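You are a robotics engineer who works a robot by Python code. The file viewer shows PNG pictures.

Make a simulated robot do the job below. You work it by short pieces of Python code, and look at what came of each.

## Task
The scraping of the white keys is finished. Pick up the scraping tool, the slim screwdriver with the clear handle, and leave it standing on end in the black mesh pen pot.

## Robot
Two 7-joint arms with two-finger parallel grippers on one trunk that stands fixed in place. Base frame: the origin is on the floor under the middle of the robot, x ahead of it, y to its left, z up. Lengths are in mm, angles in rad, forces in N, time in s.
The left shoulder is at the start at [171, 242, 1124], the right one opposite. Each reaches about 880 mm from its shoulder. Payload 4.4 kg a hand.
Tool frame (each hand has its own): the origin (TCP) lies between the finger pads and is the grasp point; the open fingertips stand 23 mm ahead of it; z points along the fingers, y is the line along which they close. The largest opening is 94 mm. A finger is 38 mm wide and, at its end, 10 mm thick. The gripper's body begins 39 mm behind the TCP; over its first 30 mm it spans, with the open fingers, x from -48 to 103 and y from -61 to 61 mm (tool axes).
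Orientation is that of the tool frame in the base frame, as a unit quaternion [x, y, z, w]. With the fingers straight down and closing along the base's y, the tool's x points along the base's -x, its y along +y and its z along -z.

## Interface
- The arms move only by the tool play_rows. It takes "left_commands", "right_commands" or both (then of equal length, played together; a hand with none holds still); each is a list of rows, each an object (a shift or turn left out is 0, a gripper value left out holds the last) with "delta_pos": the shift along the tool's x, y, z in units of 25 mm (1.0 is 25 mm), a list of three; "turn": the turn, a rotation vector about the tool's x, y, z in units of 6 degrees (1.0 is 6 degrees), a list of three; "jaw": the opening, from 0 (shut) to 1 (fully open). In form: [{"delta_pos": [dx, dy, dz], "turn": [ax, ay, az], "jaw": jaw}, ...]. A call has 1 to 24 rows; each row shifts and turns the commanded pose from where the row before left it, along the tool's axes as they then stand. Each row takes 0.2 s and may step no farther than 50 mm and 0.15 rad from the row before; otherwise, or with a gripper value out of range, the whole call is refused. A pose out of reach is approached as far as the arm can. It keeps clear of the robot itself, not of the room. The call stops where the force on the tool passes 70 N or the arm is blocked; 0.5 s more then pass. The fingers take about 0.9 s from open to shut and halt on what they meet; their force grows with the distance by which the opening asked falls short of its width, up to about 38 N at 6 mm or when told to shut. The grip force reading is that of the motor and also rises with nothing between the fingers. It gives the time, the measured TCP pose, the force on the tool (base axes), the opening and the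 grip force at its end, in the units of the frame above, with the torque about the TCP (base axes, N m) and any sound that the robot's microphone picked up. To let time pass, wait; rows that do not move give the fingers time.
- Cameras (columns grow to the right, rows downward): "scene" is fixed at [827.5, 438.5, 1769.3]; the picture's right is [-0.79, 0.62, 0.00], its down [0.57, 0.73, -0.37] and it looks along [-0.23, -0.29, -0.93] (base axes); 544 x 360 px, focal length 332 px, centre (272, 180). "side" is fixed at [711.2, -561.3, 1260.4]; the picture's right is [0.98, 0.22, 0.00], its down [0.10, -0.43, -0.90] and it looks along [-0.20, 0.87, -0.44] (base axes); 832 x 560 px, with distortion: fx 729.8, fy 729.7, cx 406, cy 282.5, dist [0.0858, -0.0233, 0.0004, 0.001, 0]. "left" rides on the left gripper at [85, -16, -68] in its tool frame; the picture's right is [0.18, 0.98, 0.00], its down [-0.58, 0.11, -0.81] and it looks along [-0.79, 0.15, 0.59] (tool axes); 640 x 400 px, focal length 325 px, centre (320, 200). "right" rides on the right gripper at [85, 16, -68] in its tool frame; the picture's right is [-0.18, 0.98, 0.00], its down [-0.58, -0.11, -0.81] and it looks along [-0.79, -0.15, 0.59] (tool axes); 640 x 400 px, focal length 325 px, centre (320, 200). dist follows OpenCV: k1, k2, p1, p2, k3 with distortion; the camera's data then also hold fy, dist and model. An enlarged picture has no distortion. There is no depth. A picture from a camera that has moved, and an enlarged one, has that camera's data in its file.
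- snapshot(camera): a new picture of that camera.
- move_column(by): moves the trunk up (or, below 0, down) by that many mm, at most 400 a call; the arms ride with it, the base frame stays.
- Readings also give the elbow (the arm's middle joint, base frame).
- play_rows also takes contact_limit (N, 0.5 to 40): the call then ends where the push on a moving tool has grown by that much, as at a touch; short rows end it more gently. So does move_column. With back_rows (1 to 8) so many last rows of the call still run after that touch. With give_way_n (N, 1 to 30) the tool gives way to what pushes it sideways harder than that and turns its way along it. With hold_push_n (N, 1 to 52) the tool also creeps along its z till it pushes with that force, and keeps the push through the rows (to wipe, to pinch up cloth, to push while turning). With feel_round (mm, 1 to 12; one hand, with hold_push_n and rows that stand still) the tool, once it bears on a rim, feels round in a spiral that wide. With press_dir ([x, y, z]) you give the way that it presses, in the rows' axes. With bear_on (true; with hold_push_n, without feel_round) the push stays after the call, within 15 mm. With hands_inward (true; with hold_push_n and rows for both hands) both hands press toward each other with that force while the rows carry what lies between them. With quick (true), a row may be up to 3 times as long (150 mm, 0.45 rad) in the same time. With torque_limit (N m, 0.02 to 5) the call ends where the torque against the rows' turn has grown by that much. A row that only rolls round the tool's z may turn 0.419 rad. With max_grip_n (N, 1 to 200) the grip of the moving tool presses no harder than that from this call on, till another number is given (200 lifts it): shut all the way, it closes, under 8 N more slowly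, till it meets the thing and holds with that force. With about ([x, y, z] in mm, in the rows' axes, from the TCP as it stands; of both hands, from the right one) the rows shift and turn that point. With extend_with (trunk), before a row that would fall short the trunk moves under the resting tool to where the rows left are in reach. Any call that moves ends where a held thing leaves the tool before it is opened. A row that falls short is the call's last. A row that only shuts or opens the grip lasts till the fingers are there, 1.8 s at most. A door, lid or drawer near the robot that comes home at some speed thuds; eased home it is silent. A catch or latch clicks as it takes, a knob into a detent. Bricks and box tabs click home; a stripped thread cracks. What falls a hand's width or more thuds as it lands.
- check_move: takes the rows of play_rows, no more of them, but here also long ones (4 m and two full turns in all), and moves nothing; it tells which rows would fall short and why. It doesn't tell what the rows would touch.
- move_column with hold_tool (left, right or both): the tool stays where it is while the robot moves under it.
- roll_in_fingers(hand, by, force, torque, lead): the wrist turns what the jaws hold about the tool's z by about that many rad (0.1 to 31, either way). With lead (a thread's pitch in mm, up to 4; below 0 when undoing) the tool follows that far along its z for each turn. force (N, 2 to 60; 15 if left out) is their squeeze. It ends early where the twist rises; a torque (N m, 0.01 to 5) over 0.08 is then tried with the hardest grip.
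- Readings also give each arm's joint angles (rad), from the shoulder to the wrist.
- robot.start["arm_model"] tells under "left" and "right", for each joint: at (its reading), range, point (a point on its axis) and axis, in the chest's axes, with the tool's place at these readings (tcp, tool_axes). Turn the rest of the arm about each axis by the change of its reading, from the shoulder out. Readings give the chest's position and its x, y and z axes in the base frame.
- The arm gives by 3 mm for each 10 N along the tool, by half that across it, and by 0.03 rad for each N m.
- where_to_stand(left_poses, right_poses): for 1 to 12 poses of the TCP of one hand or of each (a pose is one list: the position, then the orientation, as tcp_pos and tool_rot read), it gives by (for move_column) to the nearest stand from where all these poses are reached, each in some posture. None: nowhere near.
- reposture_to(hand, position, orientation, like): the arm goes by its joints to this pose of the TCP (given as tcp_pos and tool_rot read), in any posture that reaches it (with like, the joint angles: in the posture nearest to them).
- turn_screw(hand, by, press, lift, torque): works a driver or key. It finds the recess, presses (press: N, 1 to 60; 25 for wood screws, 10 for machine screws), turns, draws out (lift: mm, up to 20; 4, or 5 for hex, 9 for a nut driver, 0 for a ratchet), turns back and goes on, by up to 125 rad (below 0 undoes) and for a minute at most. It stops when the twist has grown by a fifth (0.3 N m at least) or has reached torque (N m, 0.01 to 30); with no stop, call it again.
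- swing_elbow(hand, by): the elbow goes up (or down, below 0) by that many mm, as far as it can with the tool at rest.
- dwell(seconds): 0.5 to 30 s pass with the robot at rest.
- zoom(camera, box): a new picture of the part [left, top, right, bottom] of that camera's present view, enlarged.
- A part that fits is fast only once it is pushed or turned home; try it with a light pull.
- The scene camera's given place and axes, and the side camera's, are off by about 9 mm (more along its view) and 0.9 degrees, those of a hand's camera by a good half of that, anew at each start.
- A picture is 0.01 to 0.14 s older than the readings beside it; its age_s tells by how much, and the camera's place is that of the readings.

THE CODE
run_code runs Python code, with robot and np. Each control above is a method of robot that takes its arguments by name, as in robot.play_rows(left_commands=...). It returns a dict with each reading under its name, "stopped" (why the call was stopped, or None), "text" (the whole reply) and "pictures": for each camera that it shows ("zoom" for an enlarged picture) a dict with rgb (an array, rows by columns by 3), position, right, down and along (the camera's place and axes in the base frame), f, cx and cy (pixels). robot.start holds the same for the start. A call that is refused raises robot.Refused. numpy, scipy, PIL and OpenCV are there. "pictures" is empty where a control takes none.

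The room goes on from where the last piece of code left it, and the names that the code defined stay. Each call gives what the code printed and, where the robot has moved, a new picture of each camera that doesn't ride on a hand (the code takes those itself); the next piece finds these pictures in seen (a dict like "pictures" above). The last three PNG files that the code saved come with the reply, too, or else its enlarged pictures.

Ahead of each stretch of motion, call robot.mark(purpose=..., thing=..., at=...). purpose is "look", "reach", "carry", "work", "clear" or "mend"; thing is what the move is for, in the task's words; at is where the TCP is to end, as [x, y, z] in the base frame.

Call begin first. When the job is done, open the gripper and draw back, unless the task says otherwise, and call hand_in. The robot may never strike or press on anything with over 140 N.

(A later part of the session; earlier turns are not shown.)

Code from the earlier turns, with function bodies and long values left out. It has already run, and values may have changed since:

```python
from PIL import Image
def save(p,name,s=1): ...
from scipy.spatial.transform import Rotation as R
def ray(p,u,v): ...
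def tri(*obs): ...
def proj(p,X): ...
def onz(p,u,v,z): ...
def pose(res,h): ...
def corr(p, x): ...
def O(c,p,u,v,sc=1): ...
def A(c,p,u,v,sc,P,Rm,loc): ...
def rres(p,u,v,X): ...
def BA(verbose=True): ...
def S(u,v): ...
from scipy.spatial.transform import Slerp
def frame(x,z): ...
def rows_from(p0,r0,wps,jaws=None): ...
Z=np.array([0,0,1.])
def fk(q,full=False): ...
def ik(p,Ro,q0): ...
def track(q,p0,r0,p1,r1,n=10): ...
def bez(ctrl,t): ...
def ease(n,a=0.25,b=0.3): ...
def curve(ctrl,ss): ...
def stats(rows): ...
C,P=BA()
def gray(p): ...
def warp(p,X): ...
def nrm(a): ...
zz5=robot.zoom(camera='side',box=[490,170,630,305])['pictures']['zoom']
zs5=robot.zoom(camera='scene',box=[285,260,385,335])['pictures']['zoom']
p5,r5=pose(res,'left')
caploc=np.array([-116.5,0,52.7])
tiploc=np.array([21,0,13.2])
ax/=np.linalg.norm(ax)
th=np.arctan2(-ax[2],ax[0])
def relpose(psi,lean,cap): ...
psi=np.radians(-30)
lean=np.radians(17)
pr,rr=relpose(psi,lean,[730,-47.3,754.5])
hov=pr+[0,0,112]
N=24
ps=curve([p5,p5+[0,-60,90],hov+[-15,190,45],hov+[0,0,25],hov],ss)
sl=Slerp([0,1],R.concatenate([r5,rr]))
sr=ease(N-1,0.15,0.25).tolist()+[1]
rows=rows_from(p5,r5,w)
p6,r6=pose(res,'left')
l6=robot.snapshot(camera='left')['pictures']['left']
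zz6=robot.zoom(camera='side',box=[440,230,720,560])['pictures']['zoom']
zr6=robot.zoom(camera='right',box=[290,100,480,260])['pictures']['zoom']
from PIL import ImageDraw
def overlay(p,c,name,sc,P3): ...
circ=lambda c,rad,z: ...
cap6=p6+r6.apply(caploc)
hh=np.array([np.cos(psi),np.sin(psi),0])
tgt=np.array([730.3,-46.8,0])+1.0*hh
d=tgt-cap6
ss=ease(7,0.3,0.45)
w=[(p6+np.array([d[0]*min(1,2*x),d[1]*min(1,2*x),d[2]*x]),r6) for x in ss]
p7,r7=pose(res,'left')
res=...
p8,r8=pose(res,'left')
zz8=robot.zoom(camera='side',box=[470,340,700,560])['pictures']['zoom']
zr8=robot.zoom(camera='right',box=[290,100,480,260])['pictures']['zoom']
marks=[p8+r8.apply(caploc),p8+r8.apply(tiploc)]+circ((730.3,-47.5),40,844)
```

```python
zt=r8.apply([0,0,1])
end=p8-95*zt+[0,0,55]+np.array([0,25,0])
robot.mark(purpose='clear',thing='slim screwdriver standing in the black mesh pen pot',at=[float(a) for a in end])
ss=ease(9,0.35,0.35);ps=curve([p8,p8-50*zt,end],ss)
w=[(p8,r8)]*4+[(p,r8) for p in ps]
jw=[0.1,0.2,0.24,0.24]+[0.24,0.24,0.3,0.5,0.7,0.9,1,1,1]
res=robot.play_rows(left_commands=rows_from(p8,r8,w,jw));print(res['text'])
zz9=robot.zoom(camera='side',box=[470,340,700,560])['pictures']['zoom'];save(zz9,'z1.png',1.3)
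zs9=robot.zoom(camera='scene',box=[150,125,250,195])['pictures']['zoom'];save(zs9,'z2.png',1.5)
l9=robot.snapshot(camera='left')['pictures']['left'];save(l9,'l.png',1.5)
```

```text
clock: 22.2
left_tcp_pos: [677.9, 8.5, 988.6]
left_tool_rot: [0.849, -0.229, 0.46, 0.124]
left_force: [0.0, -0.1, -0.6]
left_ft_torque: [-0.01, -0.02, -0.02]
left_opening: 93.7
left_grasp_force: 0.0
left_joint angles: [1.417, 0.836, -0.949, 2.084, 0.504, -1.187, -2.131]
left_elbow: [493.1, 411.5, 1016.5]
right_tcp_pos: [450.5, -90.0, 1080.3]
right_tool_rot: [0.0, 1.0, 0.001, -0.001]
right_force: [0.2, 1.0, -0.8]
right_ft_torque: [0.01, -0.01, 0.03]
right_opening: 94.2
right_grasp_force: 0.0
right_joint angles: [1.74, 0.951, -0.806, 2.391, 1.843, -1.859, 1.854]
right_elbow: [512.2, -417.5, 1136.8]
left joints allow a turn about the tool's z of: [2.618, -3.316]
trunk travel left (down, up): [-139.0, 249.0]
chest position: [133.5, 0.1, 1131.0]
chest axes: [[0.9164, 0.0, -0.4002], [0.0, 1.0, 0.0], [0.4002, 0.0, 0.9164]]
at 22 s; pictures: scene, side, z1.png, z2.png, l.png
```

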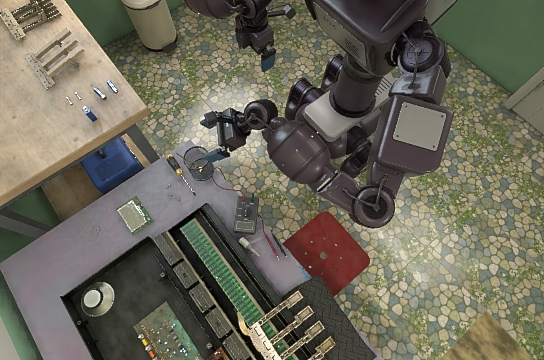

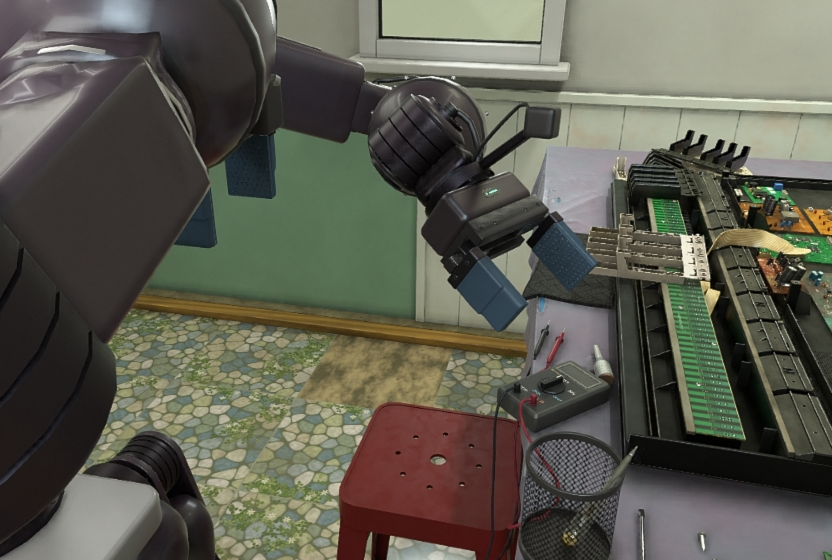

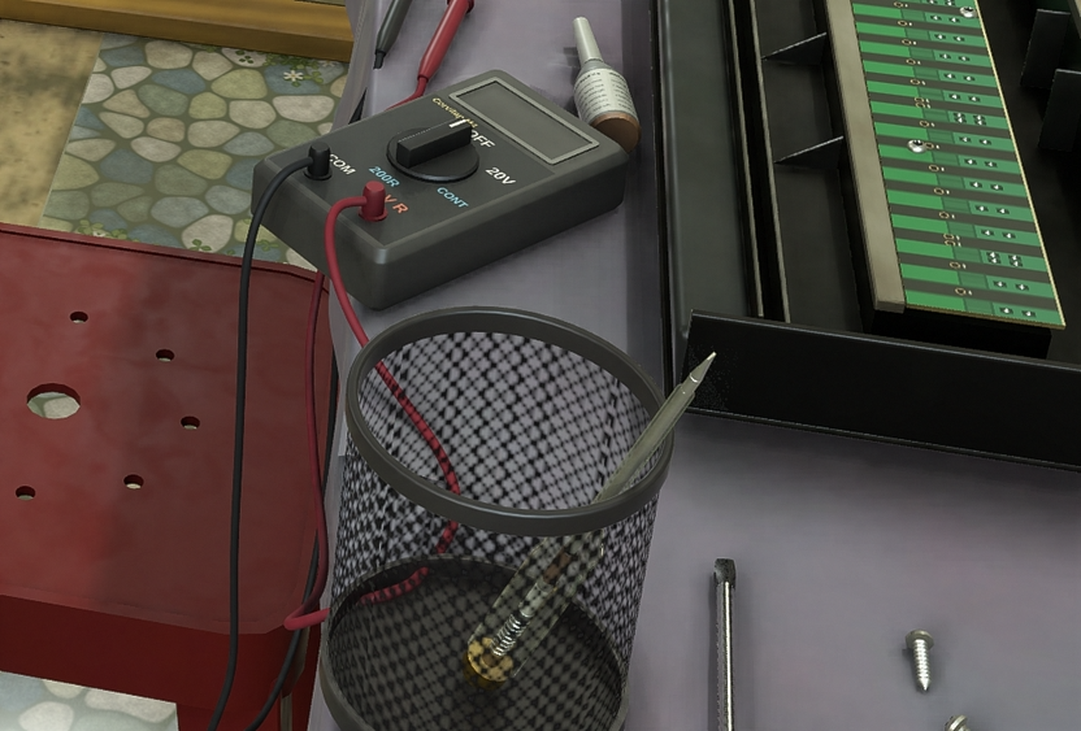

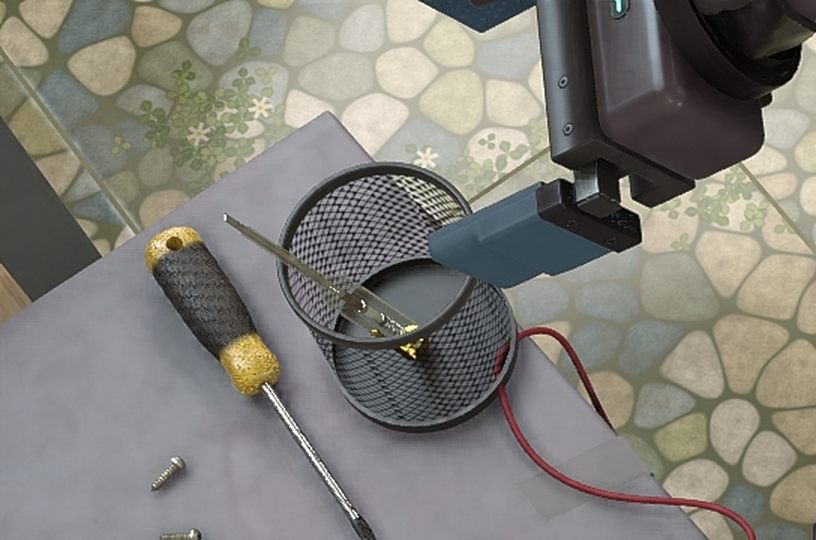

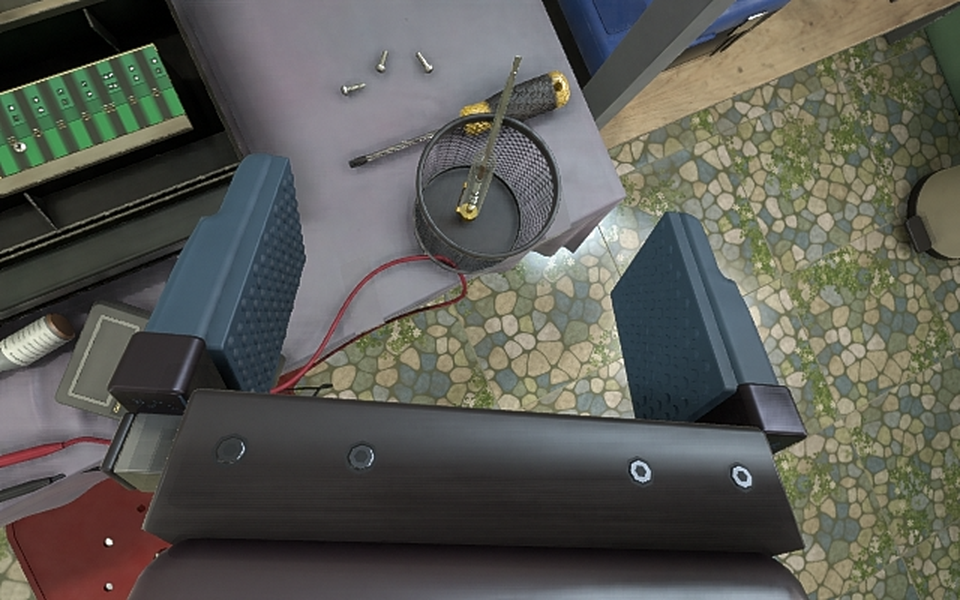

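```python
T=tri((corr(zz9,C['side']),714/1.3,354/1.3),(corr(zs9,C['scene']),225/1.5,216/1.5),(corr(l9,C['left']),518/1.5,57/1.5))
K=tri((corr(zz9,C['side']),484/1.3,673/1.3),(corr(zs9,C['scene']),415/1.5,348/1.5),(corr(l9,C['left']),467/1.5,212/1.5))
v=T[0]-K[0];print(T,K,'lean deg',np.degrees(np.arccos(v[2]/np.linalg.norm(v))))
robot.dwell(seconds=2)
za2=robot.zoom(camera='side',box=[470,340,700,560])['pictures']['zoom']
zm=robot.zoom(camera='scene',box=[255,255,375,360])['pictures']['zoom']
save(za2,'z1.png');save(zm,'z2.png',1.6)
a=Image.fromarray(robot.start['pictures']['scene']['rgb'].astype(np.uint8)).crop((130,130,390,360)).resize((780,690),Image.LANCZOS)
b=Image.fromarray(robot.snapshot(camera='scene')['pictures']['scene']['rgb'].astype(np.uint8)).crop((130,130,390,360)).resize((780,690),Image.LANCZOS)
Image.fromarray(np.hstack([np.array(a),np.array(b)])).save('z3.png')
print('mat corner now',tri((corr(zz5,C['side']),383/1.5,805/1.5),(corr(zs5,C['scene']),296/1.5,106/1.5)),'before',P['matc'].round(1))
```

```text
(array([772.5, -72.3, 890.3]), [1.4, 0.8, 1.1]) (array([733.9, -47.4, 755.3]), [0.6, 0.4, 0.6]) lean deg 18.791122879218552
mat corner now (array([645.6, 454.6, 739.7]), [0.2, 0.2]) before [666.3 460.4 754.7]
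at 24 s; pictures: scene, side, z1.png, z2.png, z3.png
```

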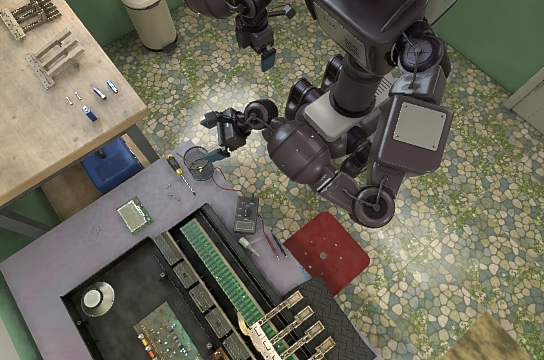

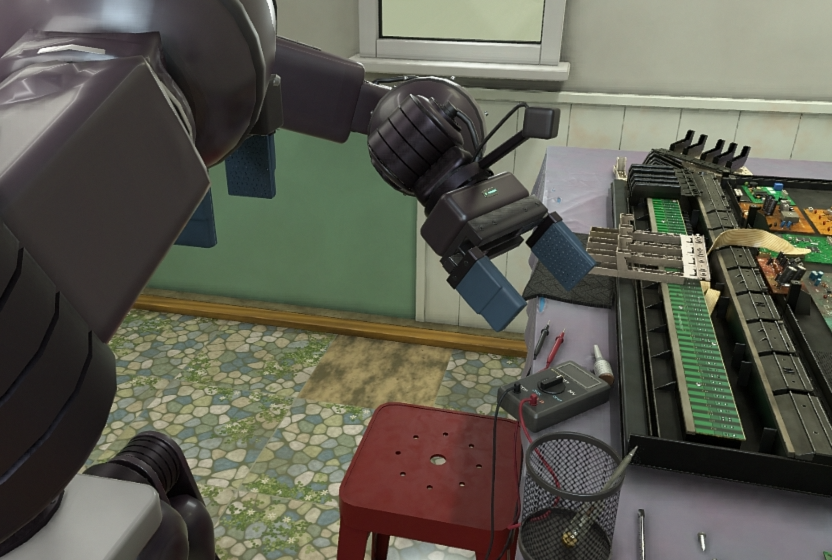

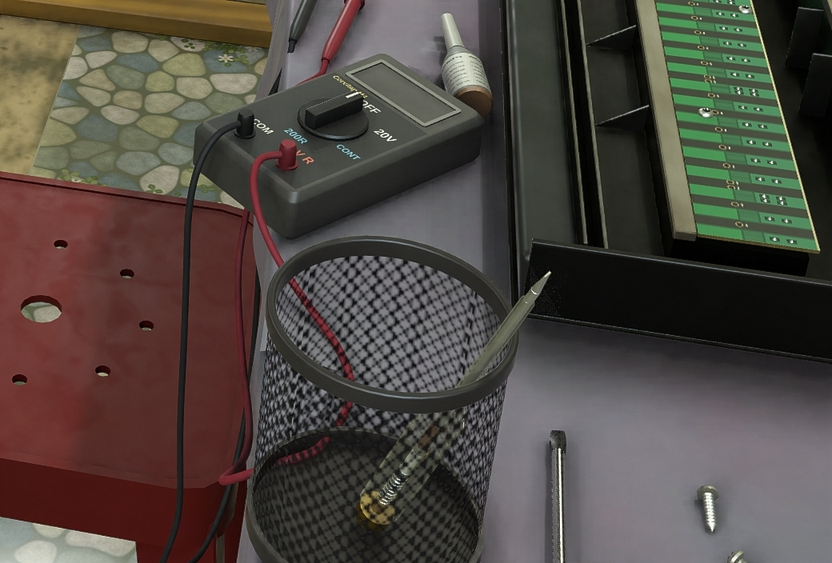

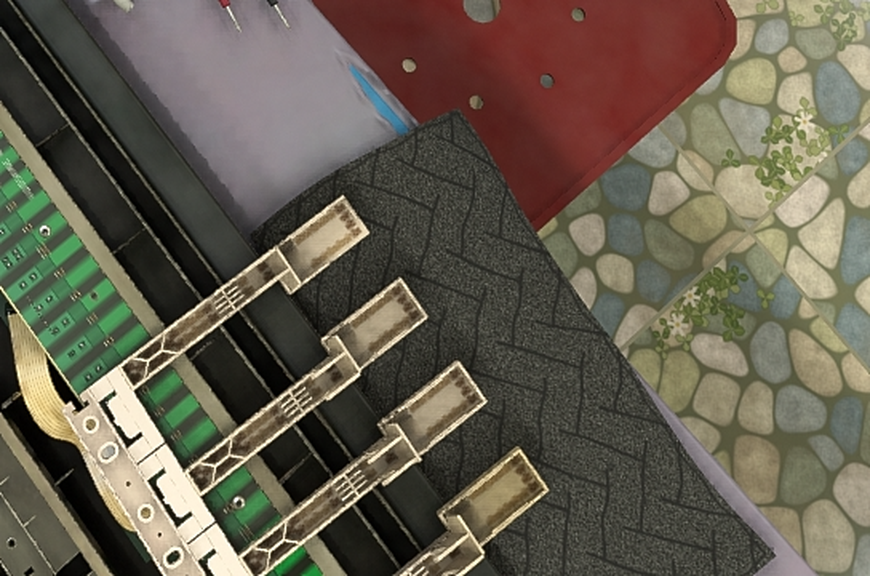

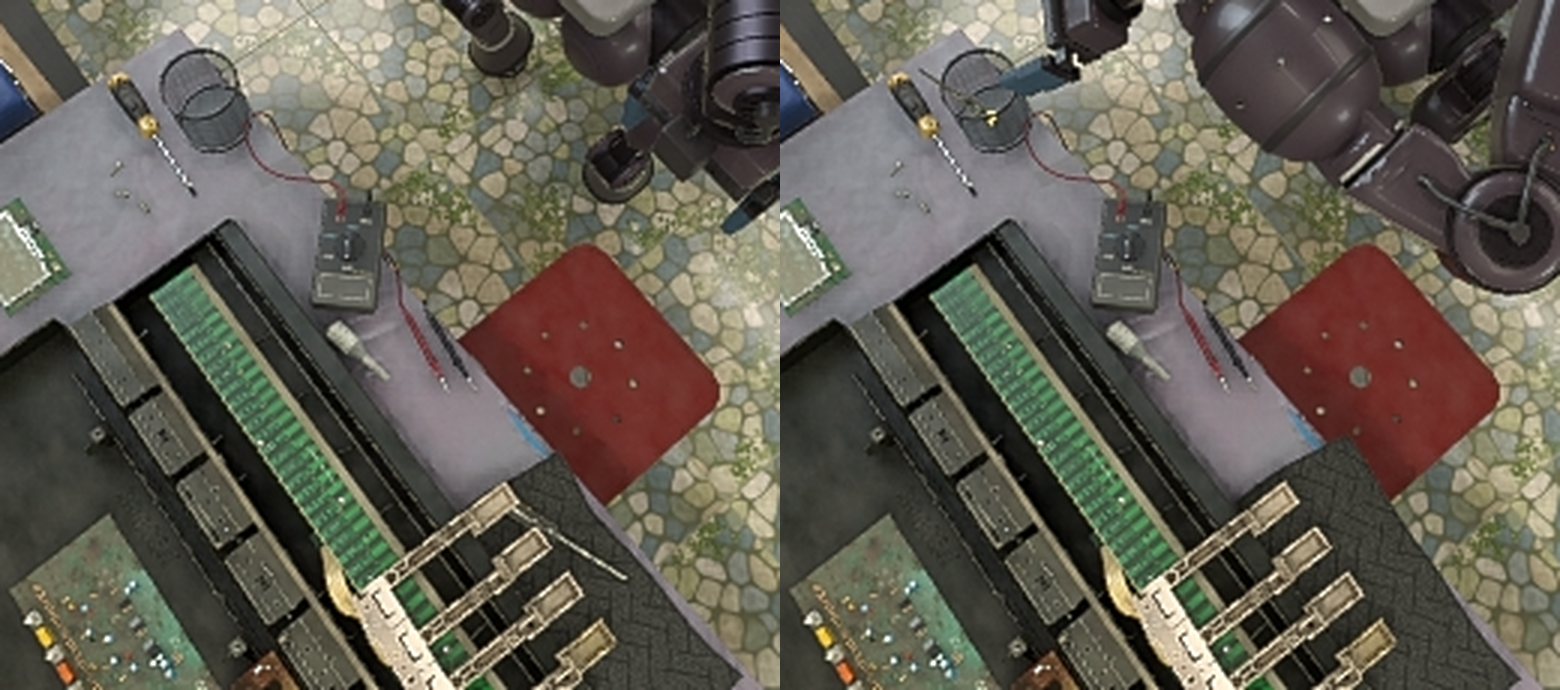

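Request:
hand_in()

```text
Handed in.
```

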